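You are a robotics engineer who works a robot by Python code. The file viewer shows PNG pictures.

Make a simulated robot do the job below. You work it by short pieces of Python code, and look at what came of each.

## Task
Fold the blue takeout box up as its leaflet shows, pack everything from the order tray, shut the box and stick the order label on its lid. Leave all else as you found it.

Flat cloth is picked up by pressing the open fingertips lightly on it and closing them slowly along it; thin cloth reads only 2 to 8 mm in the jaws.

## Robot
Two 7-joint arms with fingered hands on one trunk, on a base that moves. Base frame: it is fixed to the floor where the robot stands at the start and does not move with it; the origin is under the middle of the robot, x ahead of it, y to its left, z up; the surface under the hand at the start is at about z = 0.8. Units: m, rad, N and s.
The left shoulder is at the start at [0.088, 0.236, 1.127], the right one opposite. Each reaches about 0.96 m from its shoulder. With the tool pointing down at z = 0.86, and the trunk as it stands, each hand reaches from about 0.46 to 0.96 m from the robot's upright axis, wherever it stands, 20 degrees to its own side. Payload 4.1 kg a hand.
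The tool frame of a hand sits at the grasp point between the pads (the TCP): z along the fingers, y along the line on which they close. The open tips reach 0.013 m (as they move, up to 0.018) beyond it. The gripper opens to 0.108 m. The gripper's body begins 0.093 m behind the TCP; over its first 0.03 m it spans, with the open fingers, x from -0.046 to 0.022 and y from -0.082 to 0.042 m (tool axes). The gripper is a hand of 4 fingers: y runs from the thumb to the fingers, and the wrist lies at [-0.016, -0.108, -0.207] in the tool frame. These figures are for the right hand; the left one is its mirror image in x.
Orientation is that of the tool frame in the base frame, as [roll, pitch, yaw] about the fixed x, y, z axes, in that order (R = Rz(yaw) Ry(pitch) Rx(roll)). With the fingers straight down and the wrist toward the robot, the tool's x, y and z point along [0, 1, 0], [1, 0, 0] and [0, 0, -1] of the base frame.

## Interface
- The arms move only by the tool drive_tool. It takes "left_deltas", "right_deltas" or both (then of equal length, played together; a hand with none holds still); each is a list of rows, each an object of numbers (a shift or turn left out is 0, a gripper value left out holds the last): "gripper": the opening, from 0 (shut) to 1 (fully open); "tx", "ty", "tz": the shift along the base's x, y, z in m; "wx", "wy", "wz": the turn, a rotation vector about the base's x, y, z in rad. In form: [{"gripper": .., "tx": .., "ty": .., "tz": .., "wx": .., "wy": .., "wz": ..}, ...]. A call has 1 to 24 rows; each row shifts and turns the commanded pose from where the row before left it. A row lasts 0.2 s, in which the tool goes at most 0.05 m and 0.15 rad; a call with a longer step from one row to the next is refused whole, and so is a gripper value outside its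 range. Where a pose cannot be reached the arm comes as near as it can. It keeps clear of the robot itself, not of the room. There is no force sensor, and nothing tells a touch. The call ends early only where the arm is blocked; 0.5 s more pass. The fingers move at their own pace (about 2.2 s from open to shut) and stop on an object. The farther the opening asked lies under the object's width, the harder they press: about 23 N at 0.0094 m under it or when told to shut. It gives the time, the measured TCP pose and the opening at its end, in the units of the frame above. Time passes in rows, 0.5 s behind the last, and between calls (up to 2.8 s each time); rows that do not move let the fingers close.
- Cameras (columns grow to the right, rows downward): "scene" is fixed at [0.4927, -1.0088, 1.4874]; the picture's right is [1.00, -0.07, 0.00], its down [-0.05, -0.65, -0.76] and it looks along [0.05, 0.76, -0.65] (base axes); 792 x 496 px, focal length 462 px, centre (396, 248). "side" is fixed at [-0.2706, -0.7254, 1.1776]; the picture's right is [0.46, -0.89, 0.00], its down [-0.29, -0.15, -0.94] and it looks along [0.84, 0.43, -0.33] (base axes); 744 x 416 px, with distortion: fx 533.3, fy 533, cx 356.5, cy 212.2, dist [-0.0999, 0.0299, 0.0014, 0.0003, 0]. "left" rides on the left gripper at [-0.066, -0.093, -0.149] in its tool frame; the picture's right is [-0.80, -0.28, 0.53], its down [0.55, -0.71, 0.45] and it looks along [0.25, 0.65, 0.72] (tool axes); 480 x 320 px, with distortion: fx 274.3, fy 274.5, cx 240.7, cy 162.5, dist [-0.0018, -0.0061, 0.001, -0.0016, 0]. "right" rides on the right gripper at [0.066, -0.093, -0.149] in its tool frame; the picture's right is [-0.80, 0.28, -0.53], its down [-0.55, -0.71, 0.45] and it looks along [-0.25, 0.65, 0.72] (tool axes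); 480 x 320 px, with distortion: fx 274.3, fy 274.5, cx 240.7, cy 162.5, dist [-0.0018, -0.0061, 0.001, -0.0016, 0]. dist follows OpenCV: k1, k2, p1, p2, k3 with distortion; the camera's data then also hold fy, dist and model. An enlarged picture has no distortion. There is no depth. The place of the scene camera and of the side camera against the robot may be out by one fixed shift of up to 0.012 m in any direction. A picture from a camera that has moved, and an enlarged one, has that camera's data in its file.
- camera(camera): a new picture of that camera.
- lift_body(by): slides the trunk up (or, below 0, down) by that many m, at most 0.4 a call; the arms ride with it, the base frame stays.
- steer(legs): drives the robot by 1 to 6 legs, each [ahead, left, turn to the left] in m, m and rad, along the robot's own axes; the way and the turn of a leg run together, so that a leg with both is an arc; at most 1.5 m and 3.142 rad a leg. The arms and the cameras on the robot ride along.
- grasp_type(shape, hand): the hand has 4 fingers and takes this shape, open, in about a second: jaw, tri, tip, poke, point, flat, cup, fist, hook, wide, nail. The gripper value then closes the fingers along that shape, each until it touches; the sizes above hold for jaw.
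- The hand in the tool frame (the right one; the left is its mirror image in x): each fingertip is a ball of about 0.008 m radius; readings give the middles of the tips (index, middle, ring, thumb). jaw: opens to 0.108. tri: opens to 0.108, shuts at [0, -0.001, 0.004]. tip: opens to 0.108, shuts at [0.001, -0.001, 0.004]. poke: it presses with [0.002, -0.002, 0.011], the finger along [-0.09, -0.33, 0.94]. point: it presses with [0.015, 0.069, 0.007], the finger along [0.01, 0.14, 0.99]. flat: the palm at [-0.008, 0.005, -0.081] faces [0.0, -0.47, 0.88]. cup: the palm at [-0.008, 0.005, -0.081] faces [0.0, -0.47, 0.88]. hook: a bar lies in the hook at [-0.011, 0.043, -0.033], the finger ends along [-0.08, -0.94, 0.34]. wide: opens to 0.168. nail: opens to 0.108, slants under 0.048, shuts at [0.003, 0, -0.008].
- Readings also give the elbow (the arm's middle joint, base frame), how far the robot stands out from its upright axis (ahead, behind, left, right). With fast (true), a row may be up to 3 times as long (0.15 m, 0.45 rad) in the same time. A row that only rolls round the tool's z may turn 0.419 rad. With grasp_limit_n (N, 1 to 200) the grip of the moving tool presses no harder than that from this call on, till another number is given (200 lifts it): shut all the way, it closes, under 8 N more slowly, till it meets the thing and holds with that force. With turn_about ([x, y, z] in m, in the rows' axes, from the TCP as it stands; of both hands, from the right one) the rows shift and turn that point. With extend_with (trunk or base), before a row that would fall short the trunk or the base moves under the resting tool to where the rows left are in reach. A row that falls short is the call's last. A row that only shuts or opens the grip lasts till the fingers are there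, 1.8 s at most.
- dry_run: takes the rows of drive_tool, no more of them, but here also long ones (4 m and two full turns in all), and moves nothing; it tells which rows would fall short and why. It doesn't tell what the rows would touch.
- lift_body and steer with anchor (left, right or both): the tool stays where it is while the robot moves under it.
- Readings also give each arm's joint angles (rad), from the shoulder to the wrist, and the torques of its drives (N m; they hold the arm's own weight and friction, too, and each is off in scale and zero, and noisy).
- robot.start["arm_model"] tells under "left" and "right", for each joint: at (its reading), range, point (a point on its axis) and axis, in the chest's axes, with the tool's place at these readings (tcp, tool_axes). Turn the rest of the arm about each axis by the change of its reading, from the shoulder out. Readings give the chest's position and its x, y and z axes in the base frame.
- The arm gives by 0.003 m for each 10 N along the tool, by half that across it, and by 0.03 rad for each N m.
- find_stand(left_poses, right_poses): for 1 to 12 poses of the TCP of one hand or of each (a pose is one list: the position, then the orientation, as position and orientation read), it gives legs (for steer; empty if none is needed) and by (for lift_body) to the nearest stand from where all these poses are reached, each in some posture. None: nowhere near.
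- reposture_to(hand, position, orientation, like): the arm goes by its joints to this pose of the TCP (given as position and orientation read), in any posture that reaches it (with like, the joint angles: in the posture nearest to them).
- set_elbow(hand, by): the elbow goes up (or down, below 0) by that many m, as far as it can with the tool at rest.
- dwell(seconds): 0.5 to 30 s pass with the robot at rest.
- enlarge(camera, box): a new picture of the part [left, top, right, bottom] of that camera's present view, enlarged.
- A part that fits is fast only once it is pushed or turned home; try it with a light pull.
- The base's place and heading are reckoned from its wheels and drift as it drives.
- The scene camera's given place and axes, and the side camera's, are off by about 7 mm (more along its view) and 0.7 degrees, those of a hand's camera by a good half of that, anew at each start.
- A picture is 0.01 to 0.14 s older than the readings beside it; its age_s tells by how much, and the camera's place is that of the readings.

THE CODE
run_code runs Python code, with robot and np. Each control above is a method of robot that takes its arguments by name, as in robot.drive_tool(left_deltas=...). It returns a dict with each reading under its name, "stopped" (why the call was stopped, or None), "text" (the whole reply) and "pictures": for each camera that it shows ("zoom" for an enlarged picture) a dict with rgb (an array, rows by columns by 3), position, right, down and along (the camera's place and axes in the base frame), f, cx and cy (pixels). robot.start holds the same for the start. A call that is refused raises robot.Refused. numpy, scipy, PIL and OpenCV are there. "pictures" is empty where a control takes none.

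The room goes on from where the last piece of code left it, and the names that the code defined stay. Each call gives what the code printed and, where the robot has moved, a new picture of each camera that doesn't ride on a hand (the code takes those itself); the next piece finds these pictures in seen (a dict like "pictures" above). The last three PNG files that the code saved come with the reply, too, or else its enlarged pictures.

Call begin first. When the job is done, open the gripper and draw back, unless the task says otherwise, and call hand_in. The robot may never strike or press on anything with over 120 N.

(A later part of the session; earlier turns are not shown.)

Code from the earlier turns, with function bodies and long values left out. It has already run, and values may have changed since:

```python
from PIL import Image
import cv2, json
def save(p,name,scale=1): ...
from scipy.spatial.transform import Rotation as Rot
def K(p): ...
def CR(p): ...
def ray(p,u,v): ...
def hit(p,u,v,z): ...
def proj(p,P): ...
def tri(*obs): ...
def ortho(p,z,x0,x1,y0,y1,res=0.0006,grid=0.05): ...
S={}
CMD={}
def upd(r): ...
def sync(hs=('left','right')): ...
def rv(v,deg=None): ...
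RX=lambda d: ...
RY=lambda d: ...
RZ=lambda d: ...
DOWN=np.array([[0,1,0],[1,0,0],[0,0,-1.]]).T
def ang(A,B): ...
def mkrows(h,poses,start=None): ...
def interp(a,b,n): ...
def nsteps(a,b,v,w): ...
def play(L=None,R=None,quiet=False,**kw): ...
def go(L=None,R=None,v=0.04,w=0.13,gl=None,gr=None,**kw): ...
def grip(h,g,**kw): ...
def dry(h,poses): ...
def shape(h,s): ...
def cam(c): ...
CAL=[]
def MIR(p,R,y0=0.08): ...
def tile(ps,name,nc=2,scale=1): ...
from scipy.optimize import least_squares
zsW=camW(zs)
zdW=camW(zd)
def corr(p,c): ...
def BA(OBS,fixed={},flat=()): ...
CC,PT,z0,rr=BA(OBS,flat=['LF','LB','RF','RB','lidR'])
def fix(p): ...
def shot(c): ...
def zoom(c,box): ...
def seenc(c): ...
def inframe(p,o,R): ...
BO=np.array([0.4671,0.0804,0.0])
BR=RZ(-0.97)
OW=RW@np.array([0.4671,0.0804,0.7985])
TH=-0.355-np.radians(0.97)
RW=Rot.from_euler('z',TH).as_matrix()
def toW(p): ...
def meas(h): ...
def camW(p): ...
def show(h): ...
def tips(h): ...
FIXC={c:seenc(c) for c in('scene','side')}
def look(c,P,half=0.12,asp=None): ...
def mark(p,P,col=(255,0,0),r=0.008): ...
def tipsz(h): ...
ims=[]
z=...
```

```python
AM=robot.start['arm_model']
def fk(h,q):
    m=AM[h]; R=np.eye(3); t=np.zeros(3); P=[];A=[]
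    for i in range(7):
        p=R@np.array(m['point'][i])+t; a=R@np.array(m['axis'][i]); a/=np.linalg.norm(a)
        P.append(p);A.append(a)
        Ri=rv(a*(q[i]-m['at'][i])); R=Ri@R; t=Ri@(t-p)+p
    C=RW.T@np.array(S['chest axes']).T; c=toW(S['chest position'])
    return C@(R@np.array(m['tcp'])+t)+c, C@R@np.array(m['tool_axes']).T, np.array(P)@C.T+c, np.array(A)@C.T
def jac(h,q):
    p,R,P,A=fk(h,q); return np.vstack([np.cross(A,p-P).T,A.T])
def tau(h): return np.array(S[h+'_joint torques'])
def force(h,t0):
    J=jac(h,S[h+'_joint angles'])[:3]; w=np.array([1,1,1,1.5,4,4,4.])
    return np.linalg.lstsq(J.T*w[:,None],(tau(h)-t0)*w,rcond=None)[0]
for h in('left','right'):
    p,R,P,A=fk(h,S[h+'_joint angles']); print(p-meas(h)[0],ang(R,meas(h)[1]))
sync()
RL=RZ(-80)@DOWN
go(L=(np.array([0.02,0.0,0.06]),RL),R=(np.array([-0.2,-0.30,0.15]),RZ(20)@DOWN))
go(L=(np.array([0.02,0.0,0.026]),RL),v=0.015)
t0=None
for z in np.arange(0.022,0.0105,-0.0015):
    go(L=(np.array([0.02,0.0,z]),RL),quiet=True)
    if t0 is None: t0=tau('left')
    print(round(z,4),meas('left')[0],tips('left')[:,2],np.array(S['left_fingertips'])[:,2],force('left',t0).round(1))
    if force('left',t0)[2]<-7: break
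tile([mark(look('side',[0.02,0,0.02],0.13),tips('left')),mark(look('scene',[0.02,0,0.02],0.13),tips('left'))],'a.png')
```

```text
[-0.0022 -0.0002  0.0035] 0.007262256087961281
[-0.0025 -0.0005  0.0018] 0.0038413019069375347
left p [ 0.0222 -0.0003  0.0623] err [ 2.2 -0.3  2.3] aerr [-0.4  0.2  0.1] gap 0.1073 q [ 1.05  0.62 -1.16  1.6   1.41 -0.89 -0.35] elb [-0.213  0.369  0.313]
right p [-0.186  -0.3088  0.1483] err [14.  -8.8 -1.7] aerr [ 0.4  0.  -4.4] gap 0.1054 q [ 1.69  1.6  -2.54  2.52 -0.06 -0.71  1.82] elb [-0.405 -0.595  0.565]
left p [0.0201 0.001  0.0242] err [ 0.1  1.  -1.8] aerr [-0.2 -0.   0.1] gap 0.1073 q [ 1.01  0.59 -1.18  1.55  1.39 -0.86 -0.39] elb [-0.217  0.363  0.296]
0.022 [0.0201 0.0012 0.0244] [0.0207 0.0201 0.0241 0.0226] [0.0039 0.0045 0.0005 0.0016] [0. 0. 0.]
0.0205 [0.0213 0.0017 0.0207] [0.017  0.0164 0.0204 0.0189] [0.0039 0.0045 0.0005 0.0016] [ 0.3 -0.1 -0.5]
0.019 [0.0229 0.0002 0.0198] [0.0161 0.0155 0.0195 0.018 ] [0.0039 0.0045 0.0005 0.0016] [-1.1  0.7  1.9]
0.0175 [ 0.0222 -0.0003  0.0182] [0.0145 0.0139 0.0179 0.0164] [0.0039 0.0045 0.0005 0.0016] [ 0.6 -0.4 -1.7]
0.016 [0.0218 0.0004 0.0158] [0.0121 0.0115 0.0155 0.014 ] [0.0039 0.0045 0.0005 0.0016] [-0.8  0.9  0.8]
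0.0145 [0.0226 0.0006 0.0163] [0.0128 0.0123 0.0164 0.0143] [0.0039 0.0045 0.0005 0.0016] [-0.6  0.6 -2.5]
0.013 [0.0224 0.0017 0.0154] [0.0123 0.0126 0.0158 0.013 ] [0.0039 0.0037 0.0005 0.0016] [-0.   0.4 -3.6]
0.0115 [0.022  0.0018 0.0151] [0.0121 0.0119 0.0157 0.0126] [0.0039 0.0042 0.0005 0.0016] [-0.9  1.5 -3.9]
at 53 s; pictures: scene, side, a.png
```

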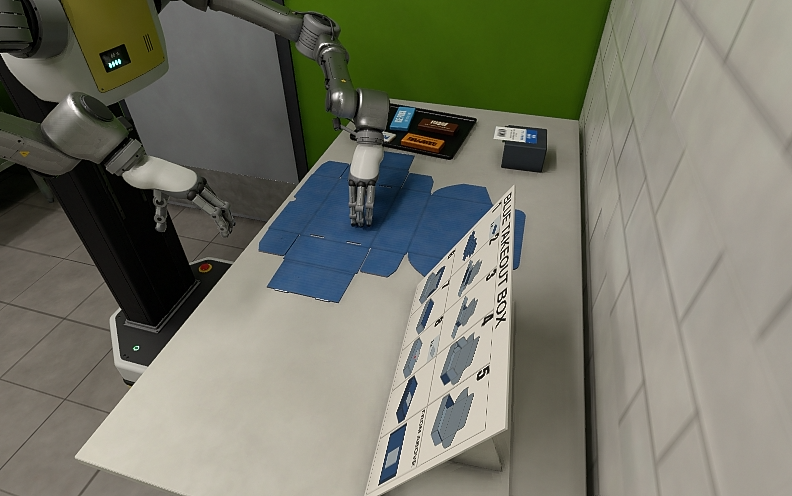

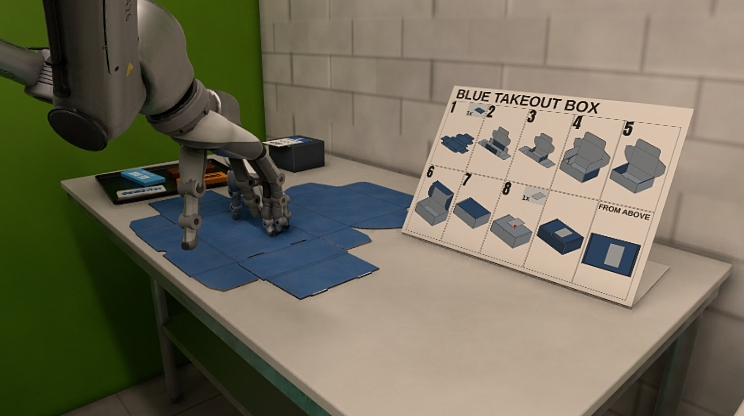

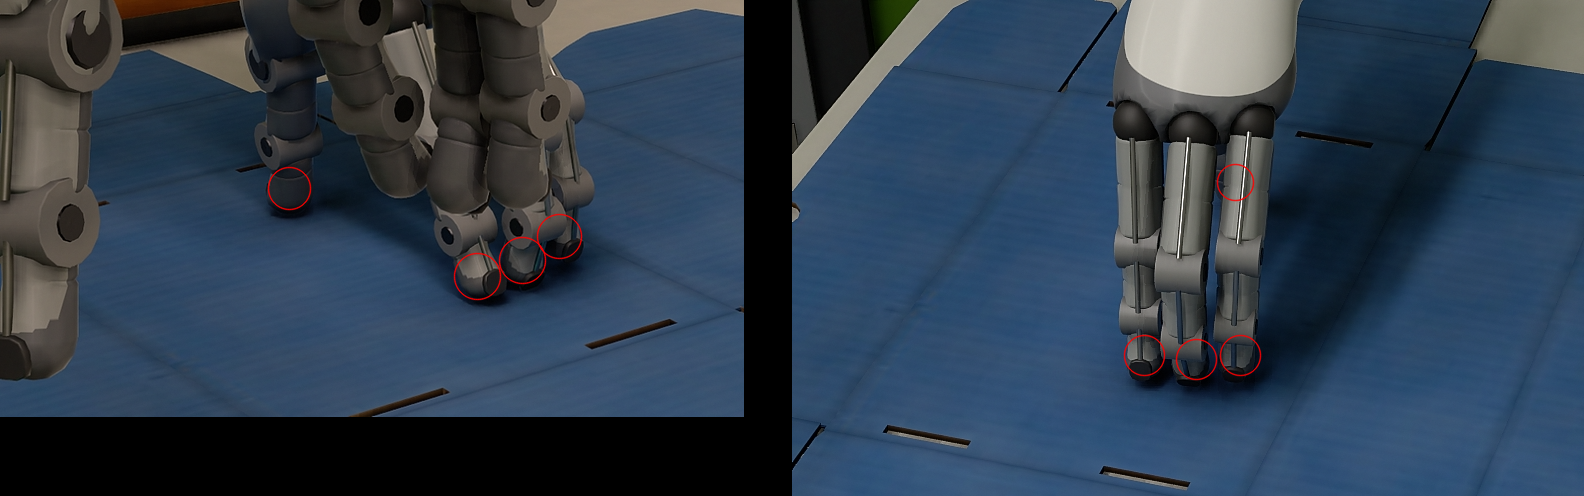

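```python
for i in range(3):
    play(L=[CMD['left']],quiet=True); print(meas('left')[0],force('left',t0).round(1))
for i in range(2):
    go(L=(CMD['left'][0]+[0,0,-0.0015],None),quiet=True); print(CMD['left'][0],meas('left')[0],force('left',t0).round(1))
for i in range(2):
    play(L=[CMD['left']],quiet=True); print(meas('left')[0],force('left',t0).round(1))
r=go(L=(np.array([0.02,0,0.05]),None)); print(r['text'])
```

```text
[0.022  0.0017 0.0153] [-0.2  1.4 -5.3]
[0.022  0.0017 0.0153] [-0.2  1.5 -4.5]
[0.022  0.0017 0.0153] [-0.4  1.2 -4.8]
[0.02 0.   0.01] [0.0219 0.0016 0.0152] [-0.8  1.9 -6.1]
[0.02   0.     0.0085] [0.0221 0.0005 0.0165] [-0.5  1.4 -9.8]
[0.0222 0.0005 0.0165] [-1.1  1.5 -8.9]
[0.0222 0.0005 0.0165] [-0.8  1.4 -9.6]
left p [0.0226 0.0018 0.0504] err [2.6 1.8 0.4] aerr [-0.2 -0.2  0.1] gap 0.1072 q [ 1.03  0.61 -1.16  1.58  1.39 -0.89 -0.37] elb [-0.211  0.366  0.305]
clock: 56.6
left_position: [0.4876, -0.0935, 0.8489]
left_orientation: [3.137, -0.002, -0.195]
left_finger_gap: 0.1072
left_shape: jaw
left_fingertips: [[-0.0102, 0.0612, 0.0039], [0.0103, 0.0614, 0.0042], [0.0279, 0.062, 0.0005], [0.0081, -0.063, 0.0021]]
left_joint angles: [1.028, 0.606, -1.159, 1.583, 1.393, -0.887, -0.368]
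left_joint torques: [22.0, 7.35, 9.43, 2.34, -0.62, 0.72, 0.15]
left_elbow: [0.4026, 0.3306, 1.1031]
right_position: [0.1817, -0.3079, 0.9476]
right_orientation: [3.14, -0.007, 1.471]
right_finger_gap: 0.1054
right_shape: jaw
right_fingertips: [[0.009, 0.0609, 0.0037], [-0.0099, 0.061, 0.0046], [-0.0273, 0.0619, -0.0001], [-0.0068, -0.0607, 0.0021]]
right_joint angles: [1.691, 1.604, -2.541, 2.524, -0.059, -0.709, 1.822]
right_joint torques: [11.69, 1.34, 5.95, 2.87, -0.81, -0.1, 0.08]
right_elbow: [-0.13, -0.4955, 1.3629]
left joints allow a turn about the tool's z of: [1.396, -2.443]
trunk travel left (down, up): [-0.749, 0.191]
robot x, y, heading: [-0.1203, 0.1294, -0.365]
stands out: [0.699, 0.289, 0.444, 0.669]
chest position: [-0.1168, 0.1248, 1.2424]
chest axes: [[0.9363, -0.3513, -0.0034], [0.3513, 0.9363, 0.001], [0.0028, -0.0021, 1.0]]
at 57 s; pictures: scene, side
```

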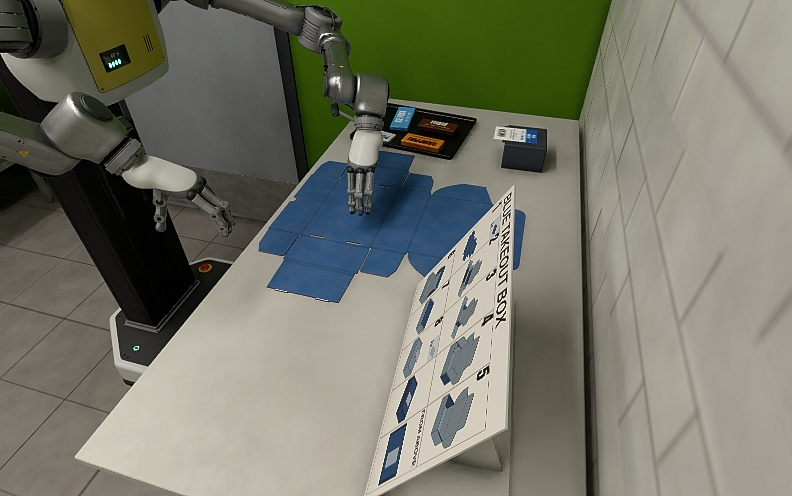

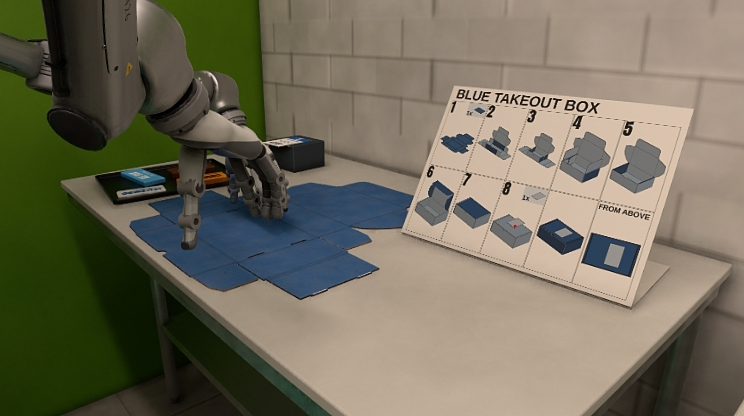

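```python
def ik(h,p,R,q0=None,off=np.zeros(3),wq=0.002):
    rg=np.array(AM[h]['range']); q0=np.array(S[h+'_joint angles'] if q0 is None else q0,float)
    q0=np.clip(q0,rg[:,0]+0.021,rg[:,1]-0.021)
    def f(q):
        pp,RR,_,_=fk(h,q); return np.r_[pp+off-p,0.2*Rot.from_matrix(RR@R.T).as_rotvec(),wq*(q-q0)]
    s=least_squares(f,q0,bounds=(rg[:,0]+0.02,rg[:,1]-0.02),max_nfev=60)
    e=np.linalg.norm(f(s.x)[:6]); m=np.minimum(s.x-rg[:,0],rg[:,1]-s.x).min()
    return s.x,e,m
QN=np.array([0.9,1.0,-0.7,1.9,1.0,-1.1,0.5])
def chk(h,p,R,off=np.zeros(3),q0=QN):
    q,e,m=ik(h,np.asarray(p,float),R,q0,np.asarray(off,float)); P=fk(h,q)[2]+off
    print(h,'e %.4f m %.2f'%(e,m),q.round(2),'elb',P[3].round(2),'wr',P[5].round(2)); return q
def at(P,R,tip): return (np.asarray(P,float)-R@np.asarray(tip,float),R)
def resync(h,k=0.4):
    p,R=meas(h); c=CMD[h]; CMD[h]=(c[0]+k*(p-c[0]),rv(k*Rot.from_matrix(R@c[1].T).as_rotvec())@c[1])
FT=np.array([-0.012,0.108,-0.015])
for off in([0,0,0],[0,0,0.12],[-0.1,0,0],[-0.1,0,0.1]):
    print(off)
    for yaw in(20,45):
        for pit in(20,35):
            chk('right',*at([-0.195,-0.03,-0.012],RZ(yaw)@RY(-pit)@DOWN,FT),off)
```

```text
[0, 0, 0]
right e 0.0001 m 0.47 [-0.14  0.54 -1.22  2.04 -0.86 -0.96  1.24] elb [-0.59 -0.43  0.1 ] wr [-0.45 -0.13  0.09]
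right e 0.0001 m 0.72 [ 0.22  0.63 -1.63  1.79 -1.2  -1.18  1.9 ] elb [-0.47 -0.45  0.12] wr [-0.46 -0.13  0.02]
right e 0.0001 m 0.34 [-0.29  0.57 -0.84  2.18 -0.03 -0.57  0.21] elb [-0.64 -0.44  0.12] wr [-0.38 -0.22  0.09]
right e 0.0001 m 0.49 [-0.37  0.48 -0.75  2.02  0.28 -0.17 -0.19] elb [-0.67 -0.41  0.11] wr [-0.4  -0.24  0.02]
[0, 0, 0.12]
right e 0.0001 m 0.89 [ 0.1   0.56 -1.49  1.62 -1.02 -0.96  1.8 ] elb [-0.51 -0.43  0.22] wr [-0.45 -0.13  0.09]
right e 0.0002 m 0.72 [ 0.29  0.48 -1.8   1.33 -1.24 -1.21  2.28] elb [-0.44 -0.39  0.22] wr [-0.46 -0.13  0.02]
right e 0.0001 m 0.70 [-0.31  0.42 -0.78  1.81  0.15 -0.3  -0.07] elb [-0.65 -0.39  0.22] wr [-0.38 -0.22  0.09]
right e 0.0001 m 0.86 [-0.24  0.45 -0.87  1.62  0.52  0.14 -0.38] elb [-0.62 -0.4   0.22] wr [-0.4  -0.24  0.02]
[-0.1, 0, 0]
right e 0.0001 m 0.56 [-0.08  0.41 -0.98  1.95 -0.61 -0.85  0.97] elb [-0.66 -0.38  0.08] wr [-0.45 -0.13  0.09]
right e 0.0001 m 0.82 [ 0.27  0.61 -1.43  1.7  -1.1  -0.97  1.88] elb [-0.54 -0.44  0.13] wr [-0.46 -0.13  0.02]
right e 0.0001 m 0.47 [-0.03  0.58 -0.83  2.04  0.14 -0.59  0.26] elb [-0.64 -0.44  0.11] wr [-0.38 -0.22  0.09]
right e 0.0001 m 0.63 [-0.13  0.47 -0.73  1.88  0.36 -0.21 -0.11] elb [-0.68 -0.41  0.09] wr [-0.4  -0.24  0.02]
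[-0.1, 0, 0.1]
right e 0.0001 m 0.33 [-0.37 -0.07 -0.52  1.66 -0.39 -0.39  0.2 ] elb [-0.76 -0.21  0.18] wr [-0.45 -0.13  0.09]
right e 0.0002 m 0.71 [ 0.43  0.49 -1.74  1.32 -1.14 -1.08  2.29] elb [-0.48 -0.39  0.23] wr [-0.46 -0.13  0.02]
right e 0.0001 m 0.77 [-0.07  0.46 -0.8   1.74  0.22 -0.37  0.05] elb [-0.66 -0.4   0.19] wr [-0.38 -0.22  0.09]
right e 0.0001 m 0.84 [-0.05  0.44 -0.85  1.55  0.56  0.06 -0.28] elb [-0.65 -0.4   0.19] wr [-0.4  -0.24  0.02]
at 57 s; pictures: none, as the robot has not moved
```

```python
sync(['right']); go(R=(np.array([-0.12,-0.33,0.12]),RZ(40)@RY(-10)@DOWN))
r=upd(robot.lift_body(by=0.12)); sync()
go(L=(np.array([0.02,0.0,0.04]),RL),R=(np.array([-0.2,-0.30,0.12]),RZ(40)@RY(-20)@DOWN)); resync('left');resync('right')
go(L=(np.array([0.02,0.0,0.022]),RL),v=0.01); resync('left'); t0=tau('left')
go(L=(np.array([0.02,0.0,0.0115]),RL),v=0.004); print(force('left',t0))
go(L=(np.array([-0.03,0.0,0.0115]),RL),v=0.005); print(force('left',t0))
z=zoom('scene',[220,130,540,330])
Image.fromarray(ortho(z,0.003,-0.27,0.40,-0.35,0.35,res=0.0007)).save('a.png')
```

```text
right p [-0.1233 -0.3315  0.1174] err [-3.3 -1.5 -2.6] aerr [-0.4  0.  -0.1] gap 0.1054 q [ 1.03  1.63 -1.78  2.08 -0.64 -0.06  1.98] elb [-0.429 -0.615  0.498]
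left p [ 0.0191 -0.0006  0.0403] err [-0.9 -0.6  0.3] aerr [-0.1 -0.   0.1] gap 0.108 q [ 0.91  0.45 -1.22  1.29  1.4  -0.75 -0.6 ] elb [-0.232  0.323  0.364]
right p [-0.205  -0.2992  0.1212] err [-5.   0.8  1.2] aerr [ 0.2 -0.   0.1] gap 0.1054 q [-0.16  1.25 -0.7   1.97 -1.02  0.01  1.84] elb [-0.561 -0.608  0.426]
left p [ 0.021  -0.0002  0.0211] err [ 1.  -0.2 -0.9] aerr [-0.3 -0.   0.1] gap 0.108 q [ 0.9   0.42 -1.21  1.23  1.42 -0.74 -0.66] elb [-0.233  0.312  0.355]
left p [0.0217 0.0019 0.015 ] err [1.7 1.9 3.5] aerr [-0.7 -0.3 -0.3] gap 0.1069 q [ 0.89  0.4  -1.2   1.2   1.44 -0.74 -0.7 ] elb [-0.236  0.309  0.353]
[-1.0366  0.4777 -6.4151]
left p [-0.0272  0.0008  0.0164] err [2.8 0.8 4.9] aerr [-1.  -0.5  0. ] gap 0.1058 q [ 0.82  0.5  -1.26  1.44  1.25 -0.69 -0.48] elb [-0.258  0.346  0.344]
[ -3.5369   0.4969 -10.573 ]
at 66 s; pictures: scene, side, a.png
```

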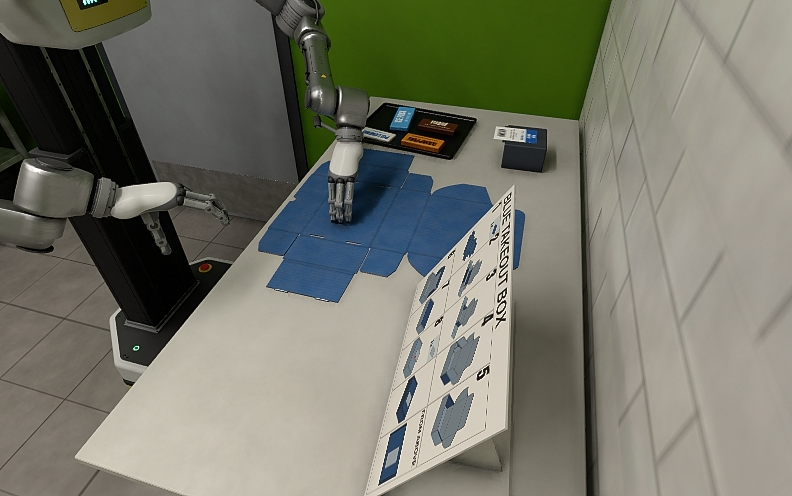

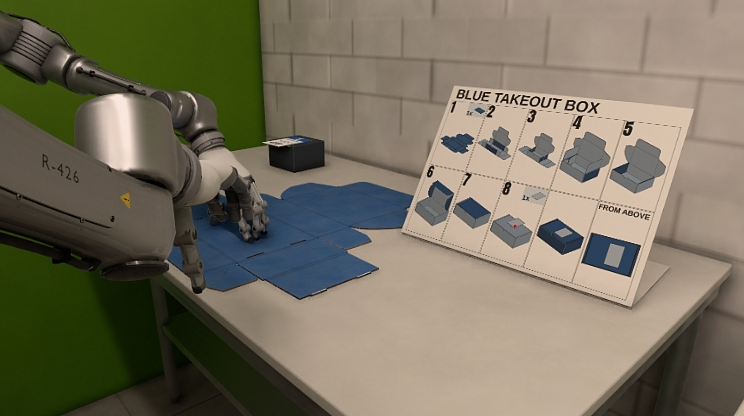

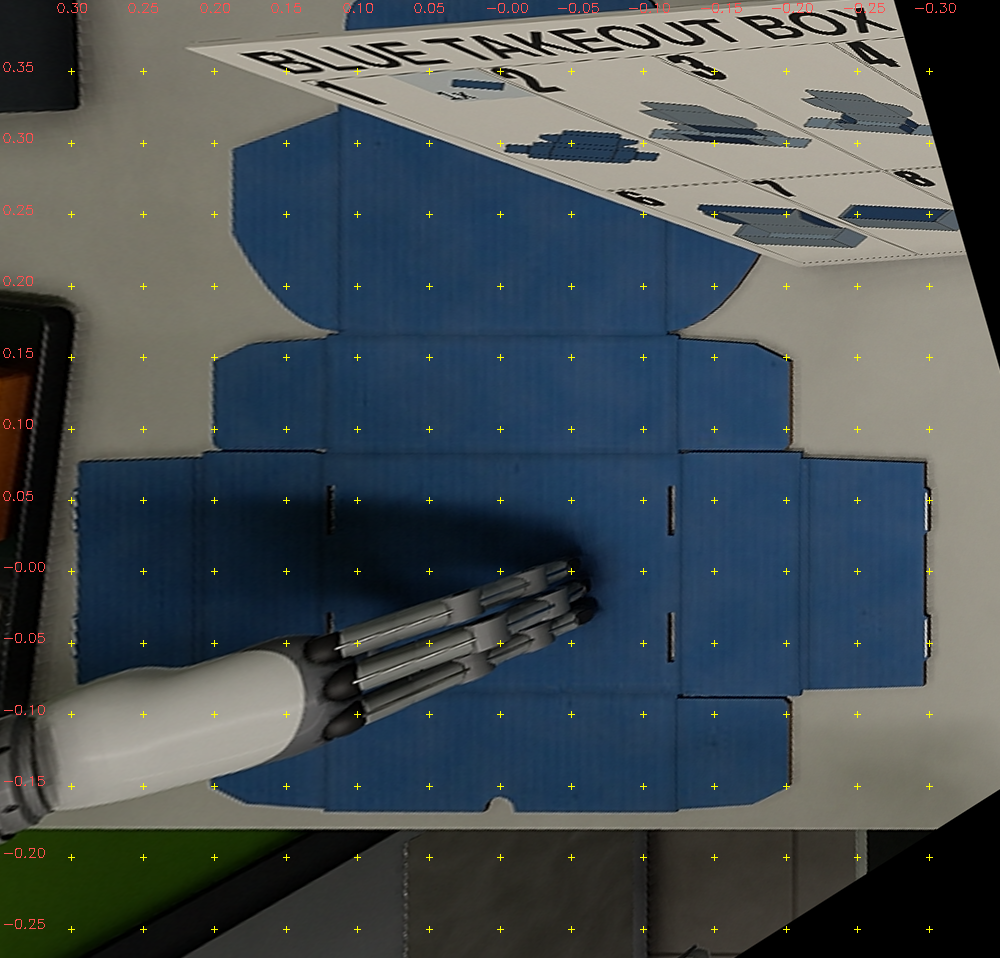

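```python
go(L=(np.array([-0.03,0.05,0.06]),RL))
shape('left','flat'); upd(robot.dwell(seconds=1)); tipsz('left')
FTL=np.array(S['left_fingertips'][1])
RL2=RZ(-60)@RY(3)@DOWN
go(L=at([0.01,0,0.035],RL2,FTL)); resync('left')
go(L=at([0.01,0,0.018],RL2,FTL),v=0.008); resync('left'); t0=tau('left'); print(tips('left'))
go(L=at([0.01,0,0.008],RL2,FTL),v=0.004); print(force('left',t0),tips('left'))
a=mark(look('scene',[0.0,0,0.02],0.13),tips('left'))
go(L=at([-0.015,0,0.008],RL2,FTL),v=0.004); print(force('left',t0),tips('left'))
b=mark(look('scene',[0.0,0,0.02],0.13),tips('left'))
tile([a,b],'a.png')
```

```text
left p [-0.0325  0.0543  0.0594] err [-2.5  4.3 -0.6] aerr [-0.1 -0.1 -0.3] gap 0.1053 q [ 0.83  0.66 -1.23  1.61  1.29 -0.75 -0.46] elb [-0.263  0.403  0.373]
left flat [[-0.0114, 0.1002, -0.0214], [0.0115, 0.1105, -0.0168], [0.0342, 0.102, -0.0218], [-0.0134, 0.0513, -0.0272]] 0.0
flat 0.0 [[-0.0114, 0.1002, -0.0214], [0.0109, 0.1148, -0.0212], [0.0346, 0.1047, -0.0262], [-0.0134, 0.0536, -0.0299]]
left p [-0.057   0.0961  0.0198] err [ 0.3  1.3 -0. ] aerr [-0.2  0.1  0.1] gap 0.0 q [ 0.63  0.69 -1.18  1.7   0.83 -0.74  0.05] elb [-0.324  0.43   0.329]
left p [-0.0585  0.0968  0.0016] err [-1.2  2.  -1.2] aerr [-0. -0.  0.] gap 0.0 q [ 0.62  0.67 -1.19  1.65  0.83 -0.71  0.03] elb [-0.325  0.42   0.323]
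[[-0.0178  0.0035  0.0178]
 [ 0.0088  0.0021  0.0169]
 [ 0.0244  0.0224  0.0224]
 [-0.0426  0.0424  0.0287]]
left p [-0.0587  0.0942 -0.0059] err [-1.3 -0.6  1.3] aerr [-0.3 -0.1  0. ] gap 0.0 q [ 0.61  0.65 -1.19  1.62  0.82 -0.69  0.02] elb [-0.325  0.416  0.319]
[ 0.3277 -0.469  -3.0693] [[-0.0179  0.001   0.0108]
 [ 0.0106 -0.0008  0.0105]
 [ 0.0243  0.0199  0.0153]
 [-0.0427  0.04    0.0215]]
left p [-0.0828  0.0951 -0.0066] err [-0.5  0.3  0.6] aerr [-0.3 -0.5 -0.1] gap 0.0 q [ 0.56  0.68 -1.18  1.7   0.75 -0.71  0.06] elb [-0.342  0.428  0.311]
[-0.7547 -0.2628 -5.7789] [[-0.0418 -0.0003  0.0122]
 [-0.0162  0.0002  0.0089]
 [-0.0002  0.0206  0.0152]
 [-0.0672  0.0408  0.0209]]
at 73 s; pictures: scene, side, a.png
```

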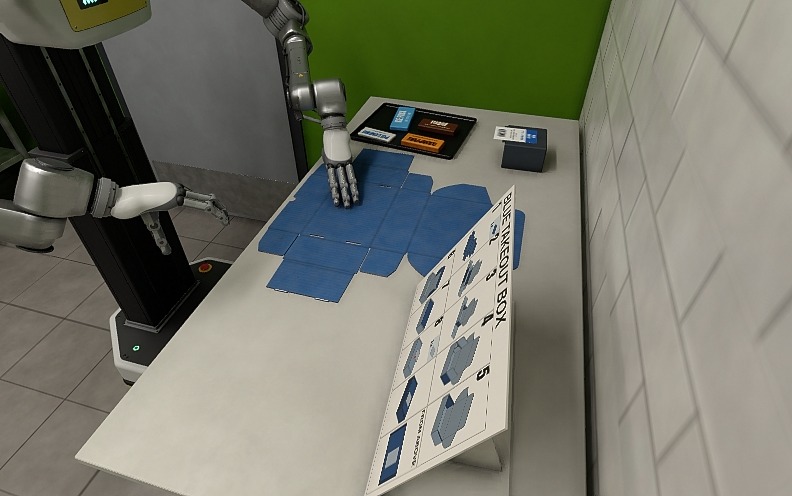

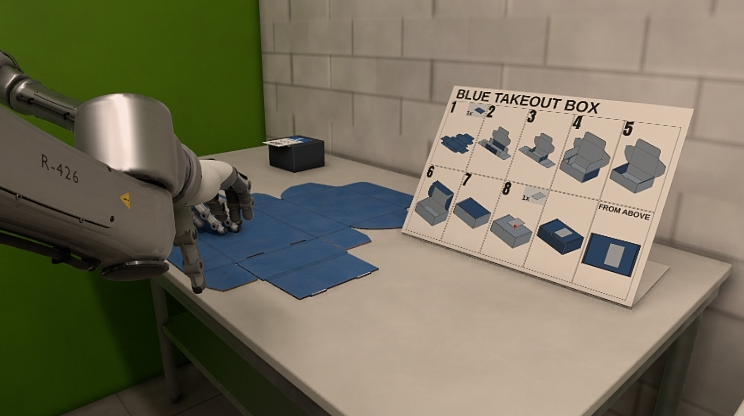

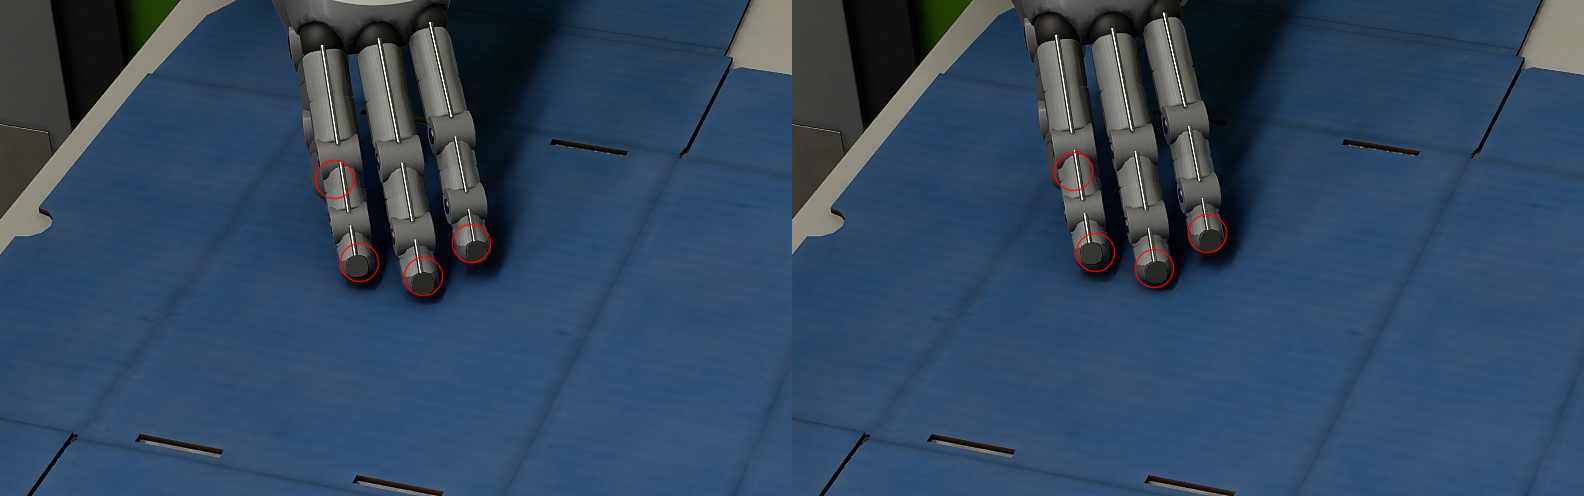

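```python
go(L=(np.array([-0.03,0.06,0.06]),None)); shape('left','jaw')
go(L=(np.array([0.04,0.0,0.05]),RL)); resync('left')
go(L=(np.array([0.04,0.0,0.022]),RL),v=0.01); resync('left'); t0L=tau('left')
go(L=(np.array([0.04,0.0,0.009]),RL),v=0.004); print(force('left',t0L))
shape('right','nail'); grip('right',0.42,quiet=True)
TN=np.array([-0.002,-0.027,0.002])
RN=RY(-6)@DOWN
chk('right',*at([-0.175,-0.05,0.0],RN,TN))
go(R=at([-0.174,-0.05,0.05],RN,TN)); resync('right')
go(R=at([-0.174,-0.05,0.008],RN,TN),v=0.012); resync('right'); t0=tau('right')
def hz(h,P,half=0.04):
    p=shot(h); uv=proj(p,P)[0]; d=(np.asarray(P)-p['position'])@p['along']
    w=max(p['f']*half/d,40); hh=w*2/3
    u=np.clip(uv[0],w,480-w); v=np.clip(uv[1],hh,320-hh)
    return zoom(h,[u-w,v-hh,u+w,v+hh])
P=np.array([-0.17,-0.05,0.005])
tile([mark(look('scene',P,0.06),tips('right')),mark(look('side',P,0.06),tips('right')),hz('right',P),shot('right')],'a.png')
```

```text
left p [-0.0321  0.0622  0.0619] err [-2.1  2.2  1.9] aerr [ 0.2  0.1 -0.3] gap 0.0 q [ 0.72  0.65 -1.16  1.7   0.87 -0.83  0.08] elb [-0.291  0.408  0.341]
left jaw [[-0.0088, 0.0634, 0.003], [0.0104, 0.067, 0.0042], [0.0281, 0.0673, -0.0008], [0.0071, -0.0554, 0.0046]] 0.1049
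left p [0.0402 0.0004 0.0498] err [ 0.2  0.4 -0.2] aerr [ 0.   0.4 -0.1] gap 0.1038 q [ 0.95  0.43 -1.19  1.21  1.47 -0.79 -0.67] elb [-0.224  0.311  0.373]
left p [0.0387 0.0013 0.0224] err [-1.3  1.3  0.4] aerr [ 0.1  0.1 -0.3] gap 0.1038 q [ 0.92  0.38 -1.19  1.12  1.48 -0.77 -0.74] elb [-0.225  0.295  0.359]
left p [ 0.0404 -0.0005  0.0152] err [ 0.4 -0.5  6.2] aerr [-1.  -0.6 -0.2] gap 0.1028 q [ 0.92  0.35 -1.17  1.07  1.51 -0.76 -0.81] elb [-0.23   0.288  0.354]
[ -0.2231   0.1086 -11.941 ]
right nail [[-0.0001, 0.0614, 0.0022], [-0.0099, -0.0028, -0.0467], [-0.027, -0.008, -0.0575], [-0.007, -0.0611, 0.0017]] 0.0997
right e 0.0001 m 0.72 [ 0.25  0.37 -1.18  1.75 -0.37 -1.29  1.38] elb [-0.44 -0.36  0.21] wr [-0.28 -0.06  0.2 ]
right p [-0.1476 -0.0466  0.0549] err [-0.2  1.4  0.1] aerr [-0.2  0.2  0.1] gap 0.0469 q [ 0.48  0.5  -1.4   1.93 -0.21 -1.48  1.58] elb [-0.359 -0.389  0.258]
right p [-0.1468 -0.0482  0.0122] err [ 0.5 -0.2 -0.6] aerr [-0.3  0.2  0.1] gap 0.0469 q [ 0.46  0.48 -1.43  1.81 -0.25 -1.38  1.63] elb [-0.37  -0.384  0.249]
at 87 s; pictures: scene, side, a.png
```

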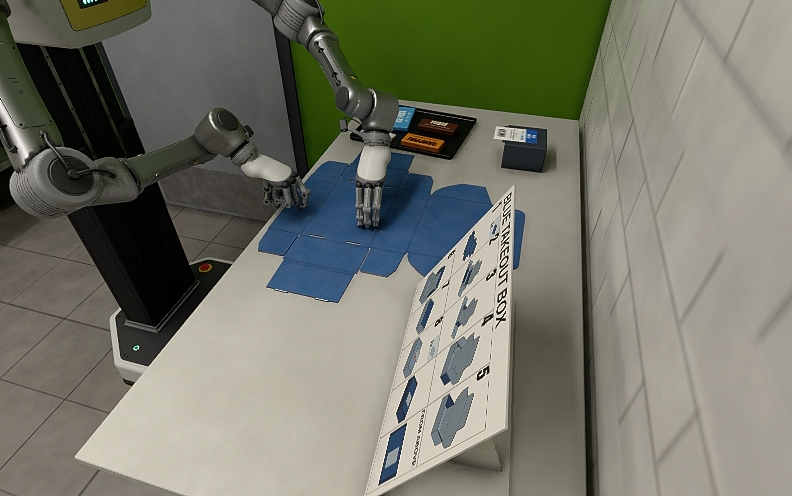

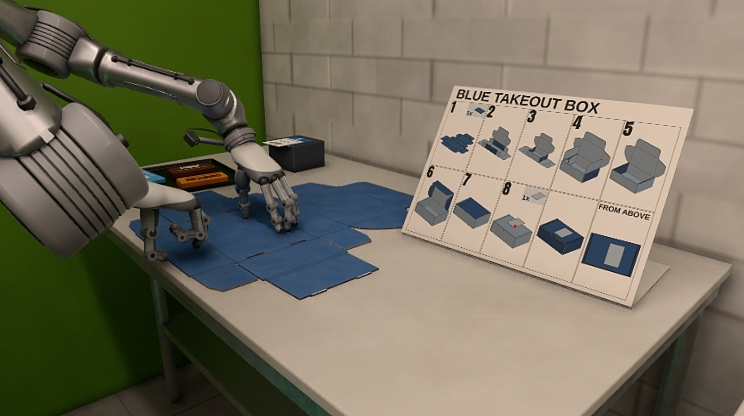

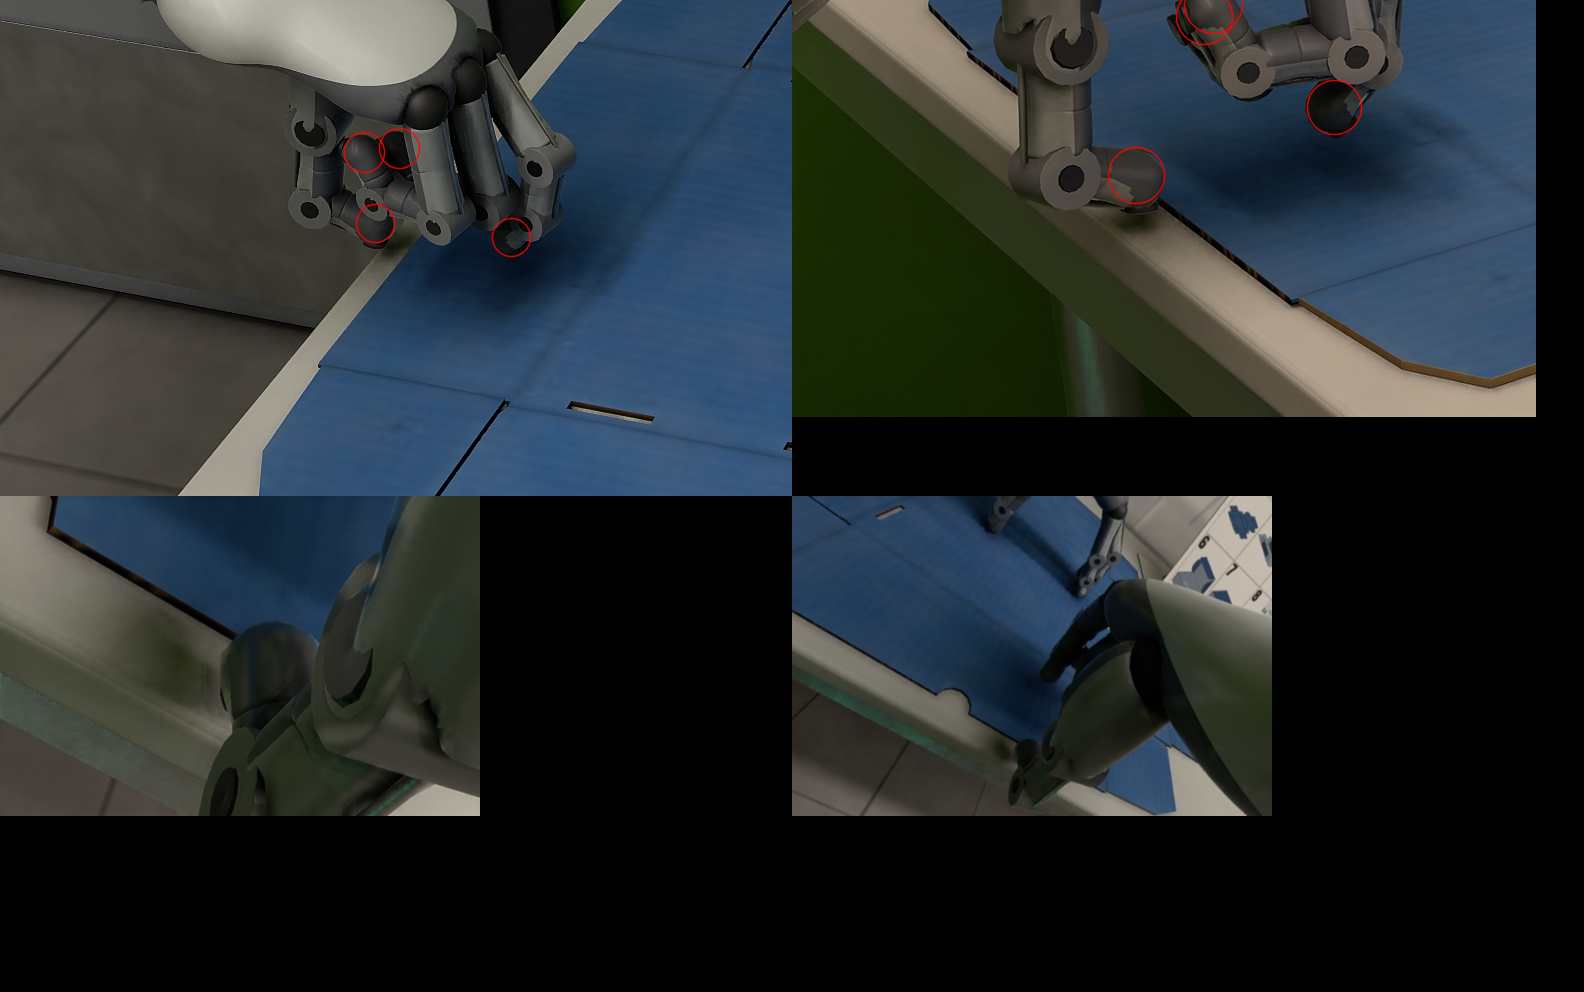

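```python
RN=RY(-4)@DOWN
for z in(0.004,0.002,0,-0.002,-0.004):
    go(R=at([-0.173,-0.05,z],RN,TN),quiet=True); f=force('right',t0)
    print(z,(meas('right')[0]-CMD['right'][0])*1000,tips('right')[[0,3]].ravel(),f.round(1))
    if f[2]<-2.5: break
ims=[look('side',P,0.04)]
for u in(-0.168,-0.163,-0.158):
    go(R=at([u,-0.05,z],RN,TN),v=0.003,quiet=True); f=force('right',t0)
    print(u,(meas('right')[0]-CMD['right'][0])*1000,tips('right')[[0,3]].ravel(),f.round(1))
    ims.append(look('side',P,0.04))
tile(ims,'a.png')
```

```text
0.004 [ 2.4216 -0.0667  0.9214] [-0.1142 -0.0486  0.0175 -0.1747 -0.0499  0.0152] [-1.9 -0.1  1.4]
0.002 [ 2.1309  0.6786 -0.6786] [-0.1145 -0.0479  0.0139 -0.175  -0.0491  0.0117] [-1.7 -0.1  1.7]
0 [ 0.3337  1.1583 -0.0786] [-0.1163 -0.0475  0.0125 -0.1766 -0.0486  0.0103] [-1.  -0.1 -1.1]
-0.002 [0.6496 1.1741 1.5214] [-0.1164 -0.0467  0.0138 -0.1773 -0.0471  0.0104] [-1.   0.6 -2.5]
-0.004 [1.7946 0.4401 3.5214] [-0.1153 -0.0474  0.0138 -0.1762 -0.0479  0.0104] [-1.3  0.4 -7.1]
-0.168 [-1.0898  2.4461  3.7214] [-0.1117 -0.0462  0.0142 -0.1765 -0.0478  0.0106] [ 3.2 -0.1 -8.8]
-0.163 [-1.4752  1.348   4.0214] [-0.1083 -0.0473  0.0138 -0.1695 -0.0487  0.0107] [  6.8  -0.6 -10.2]
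-0.158 [-2.8055  2.6721  3.9214] [-0.1046 -0.0459  0.0135 -0.1695 -0.0479  0.0109] [ 13.4   0.7 -13.3]
at 96 s; pictures: scene, side, a.png
```

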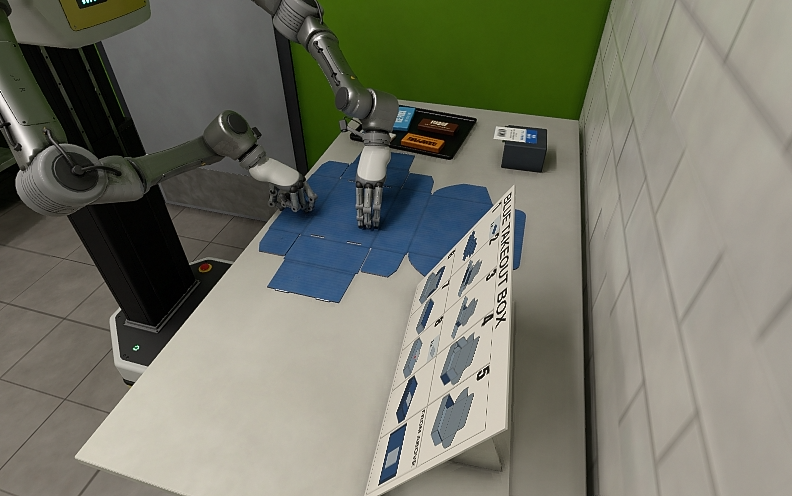

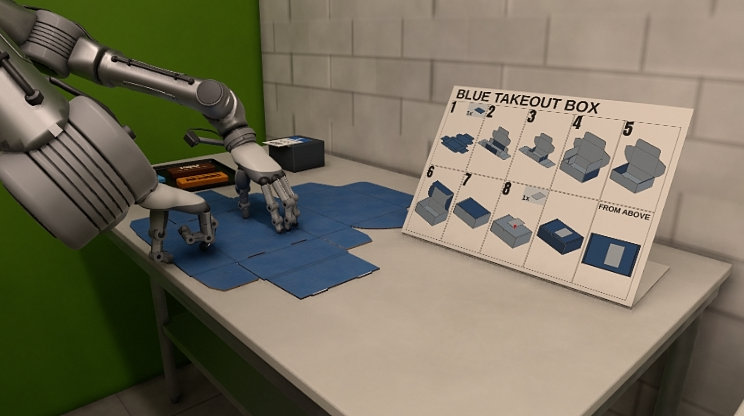

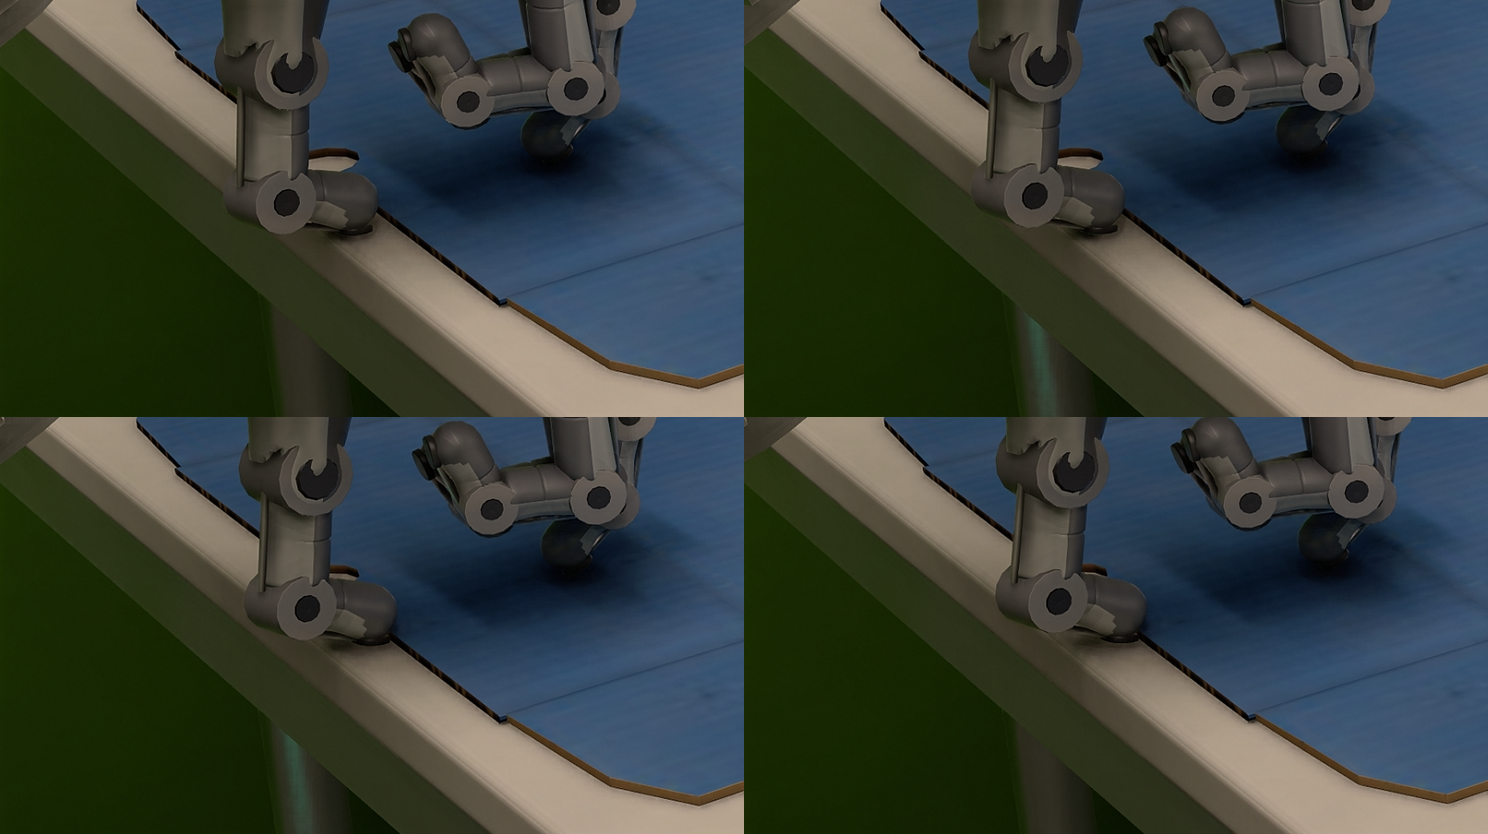

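```python
def st(h,t0): print('err',((meas(h)[0]-CMD[h][0])*1000).round(1),'idx',tips(h)[0],'th',tips(h)[3],'F',force(h,t0).round(1))
RN=RY(-10)@DOWN
go(R=at([-0.158,-0.05,-0.004],RN,TN),w=0.04,quiet=True); st('right',t0)
ims=[look('side',P,0.04)]
for z in(-0.001,0.004,0.010):
    go(R=at([-0.158,-0.05,z],RN,TN),v=0.003,quiet=True); st('right',t0)
    ims.append(look('side',P,0.04))
tile(ims,'a.png')
```

```text
err [-2.2  2.7  3.7] idx [-0.1057 -0.0458  0.0192] th [-0.1641 -0.0466  0.0106] F [ 10.6   0.  -10. ]
err [-0.8  3.4  0.4] idx [-0.1045 -0.045   0.019 ] th [-0.1638 -0.0462  0.0102] F [ 7.3 -1.4 -4. ]
err [-0.2  2.3 -2.2] idx [-0.1038 -0.0461  0.0215] th [-0.1638 -0.0487  0.0112] F [ 4.7 -2.2  0.6]
err [-0.3  1.2 -1.5] idx [-0.1039 -0.0472  0.0282] th [-0.1658 -0.0491  0.0185] F [ 4.6 -1.4  1.6]
at 100 s; pictures: scene, side, a.png
```

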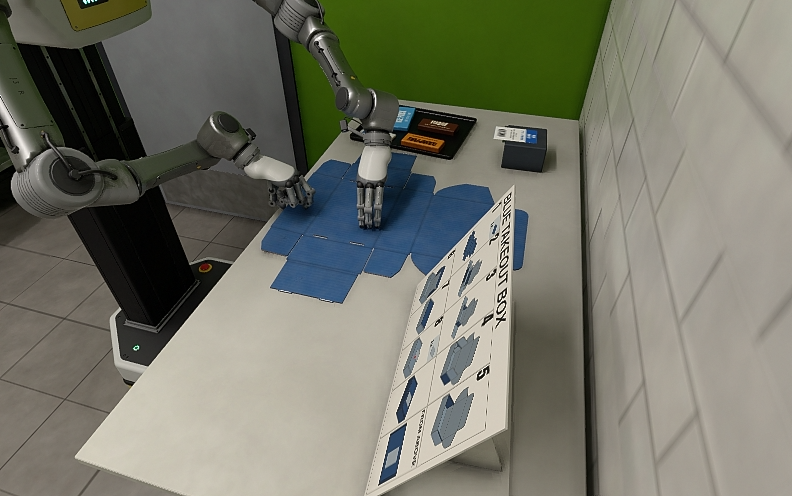

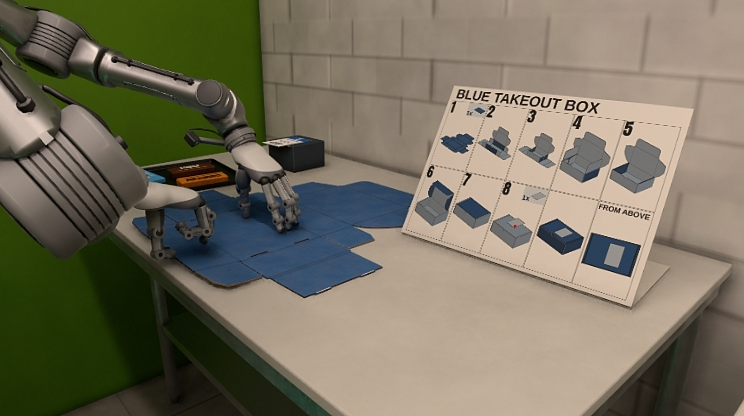

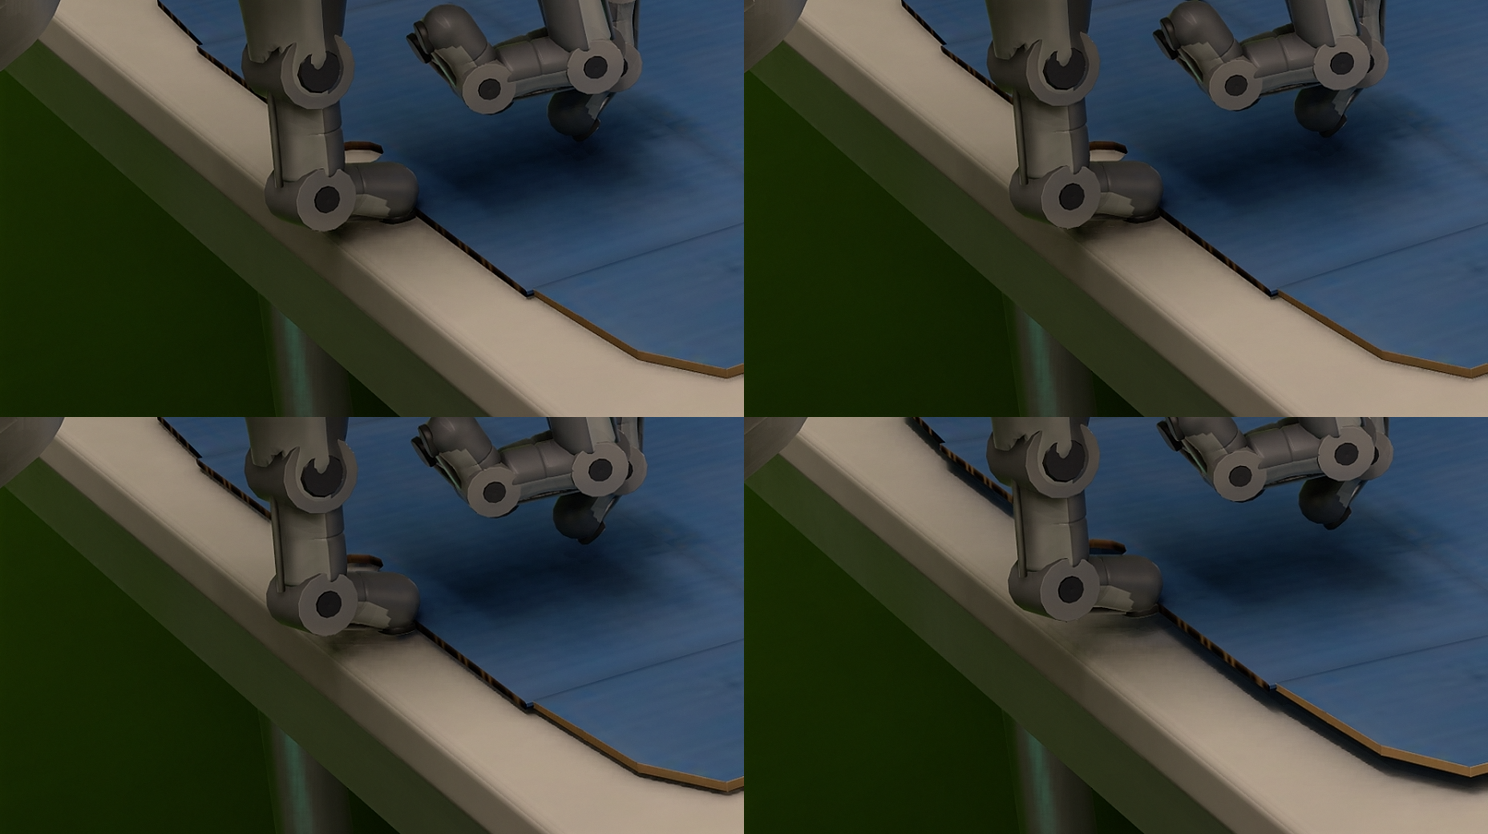

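```python
HU=-0.158+0.0825*np.cos(np.radians(7))
def fwp(th,r=0.0815): 
    return at([HU-r*np.cos(np.radians(th)),-0.05,r*np.sin(np.radians(th))],RY(-10+(th-7)*1.0)@DOWN,TN)
path=[fwp(t) for t in np.arange(9,42,2.5)]
dry('right',path)
play(R=path[:6]); st('right',t0); a=look('side',P+[0.03,0,0.02],0.09)
play(R=path[6:]); st('right',t0); b=look('side',P+[0.03,0,0.02],0.09)
tile([a,b],'a.png')
```

```text
every row is in reach
right fingertips at the last pose, as now bent (base frame): [[0.373, -0.102, 0.838], [0.358, -0.105, 0.891], [0.352, -0.123, 0.901], [0.321, -0.084, 0.864]]
right p [-0.1247 -0.0469  0.0295] err [ 0.2  1.1 -0.2] aerr [ 0.3 -0.3  0.1] gap 0.0452 q [ 0.54  0.48 -1.33  1.84  0.04 -1.4   1.51] elb [-0.336 -0.379  0.268]
err [ 0.2  1.1 -0.2] idx [-0.0943 -0.0475  0.0353] th [-0.155  -0.0497  0.0407] F [ 1.3  0.6 -0. ]
right p [-0.1106 -0.0462  0.0449] err [1.2 1.8 0.3] aerr [ 0.   0.1 -0.1] gap 0.0452 q [ 0.67  0.46 -1.19  1.76  0.56 -1.49  1.34] elb [-0.293 -0.359  0.297]
err [1.2 1.8 0.3] idx [-0.0801 -0.0468  0.0398] th [-0.1352 -0.0487  0.066 ] F [ 0.8 -0.3  3.8]
at 107 s; pictures: scene, side, a.png
```

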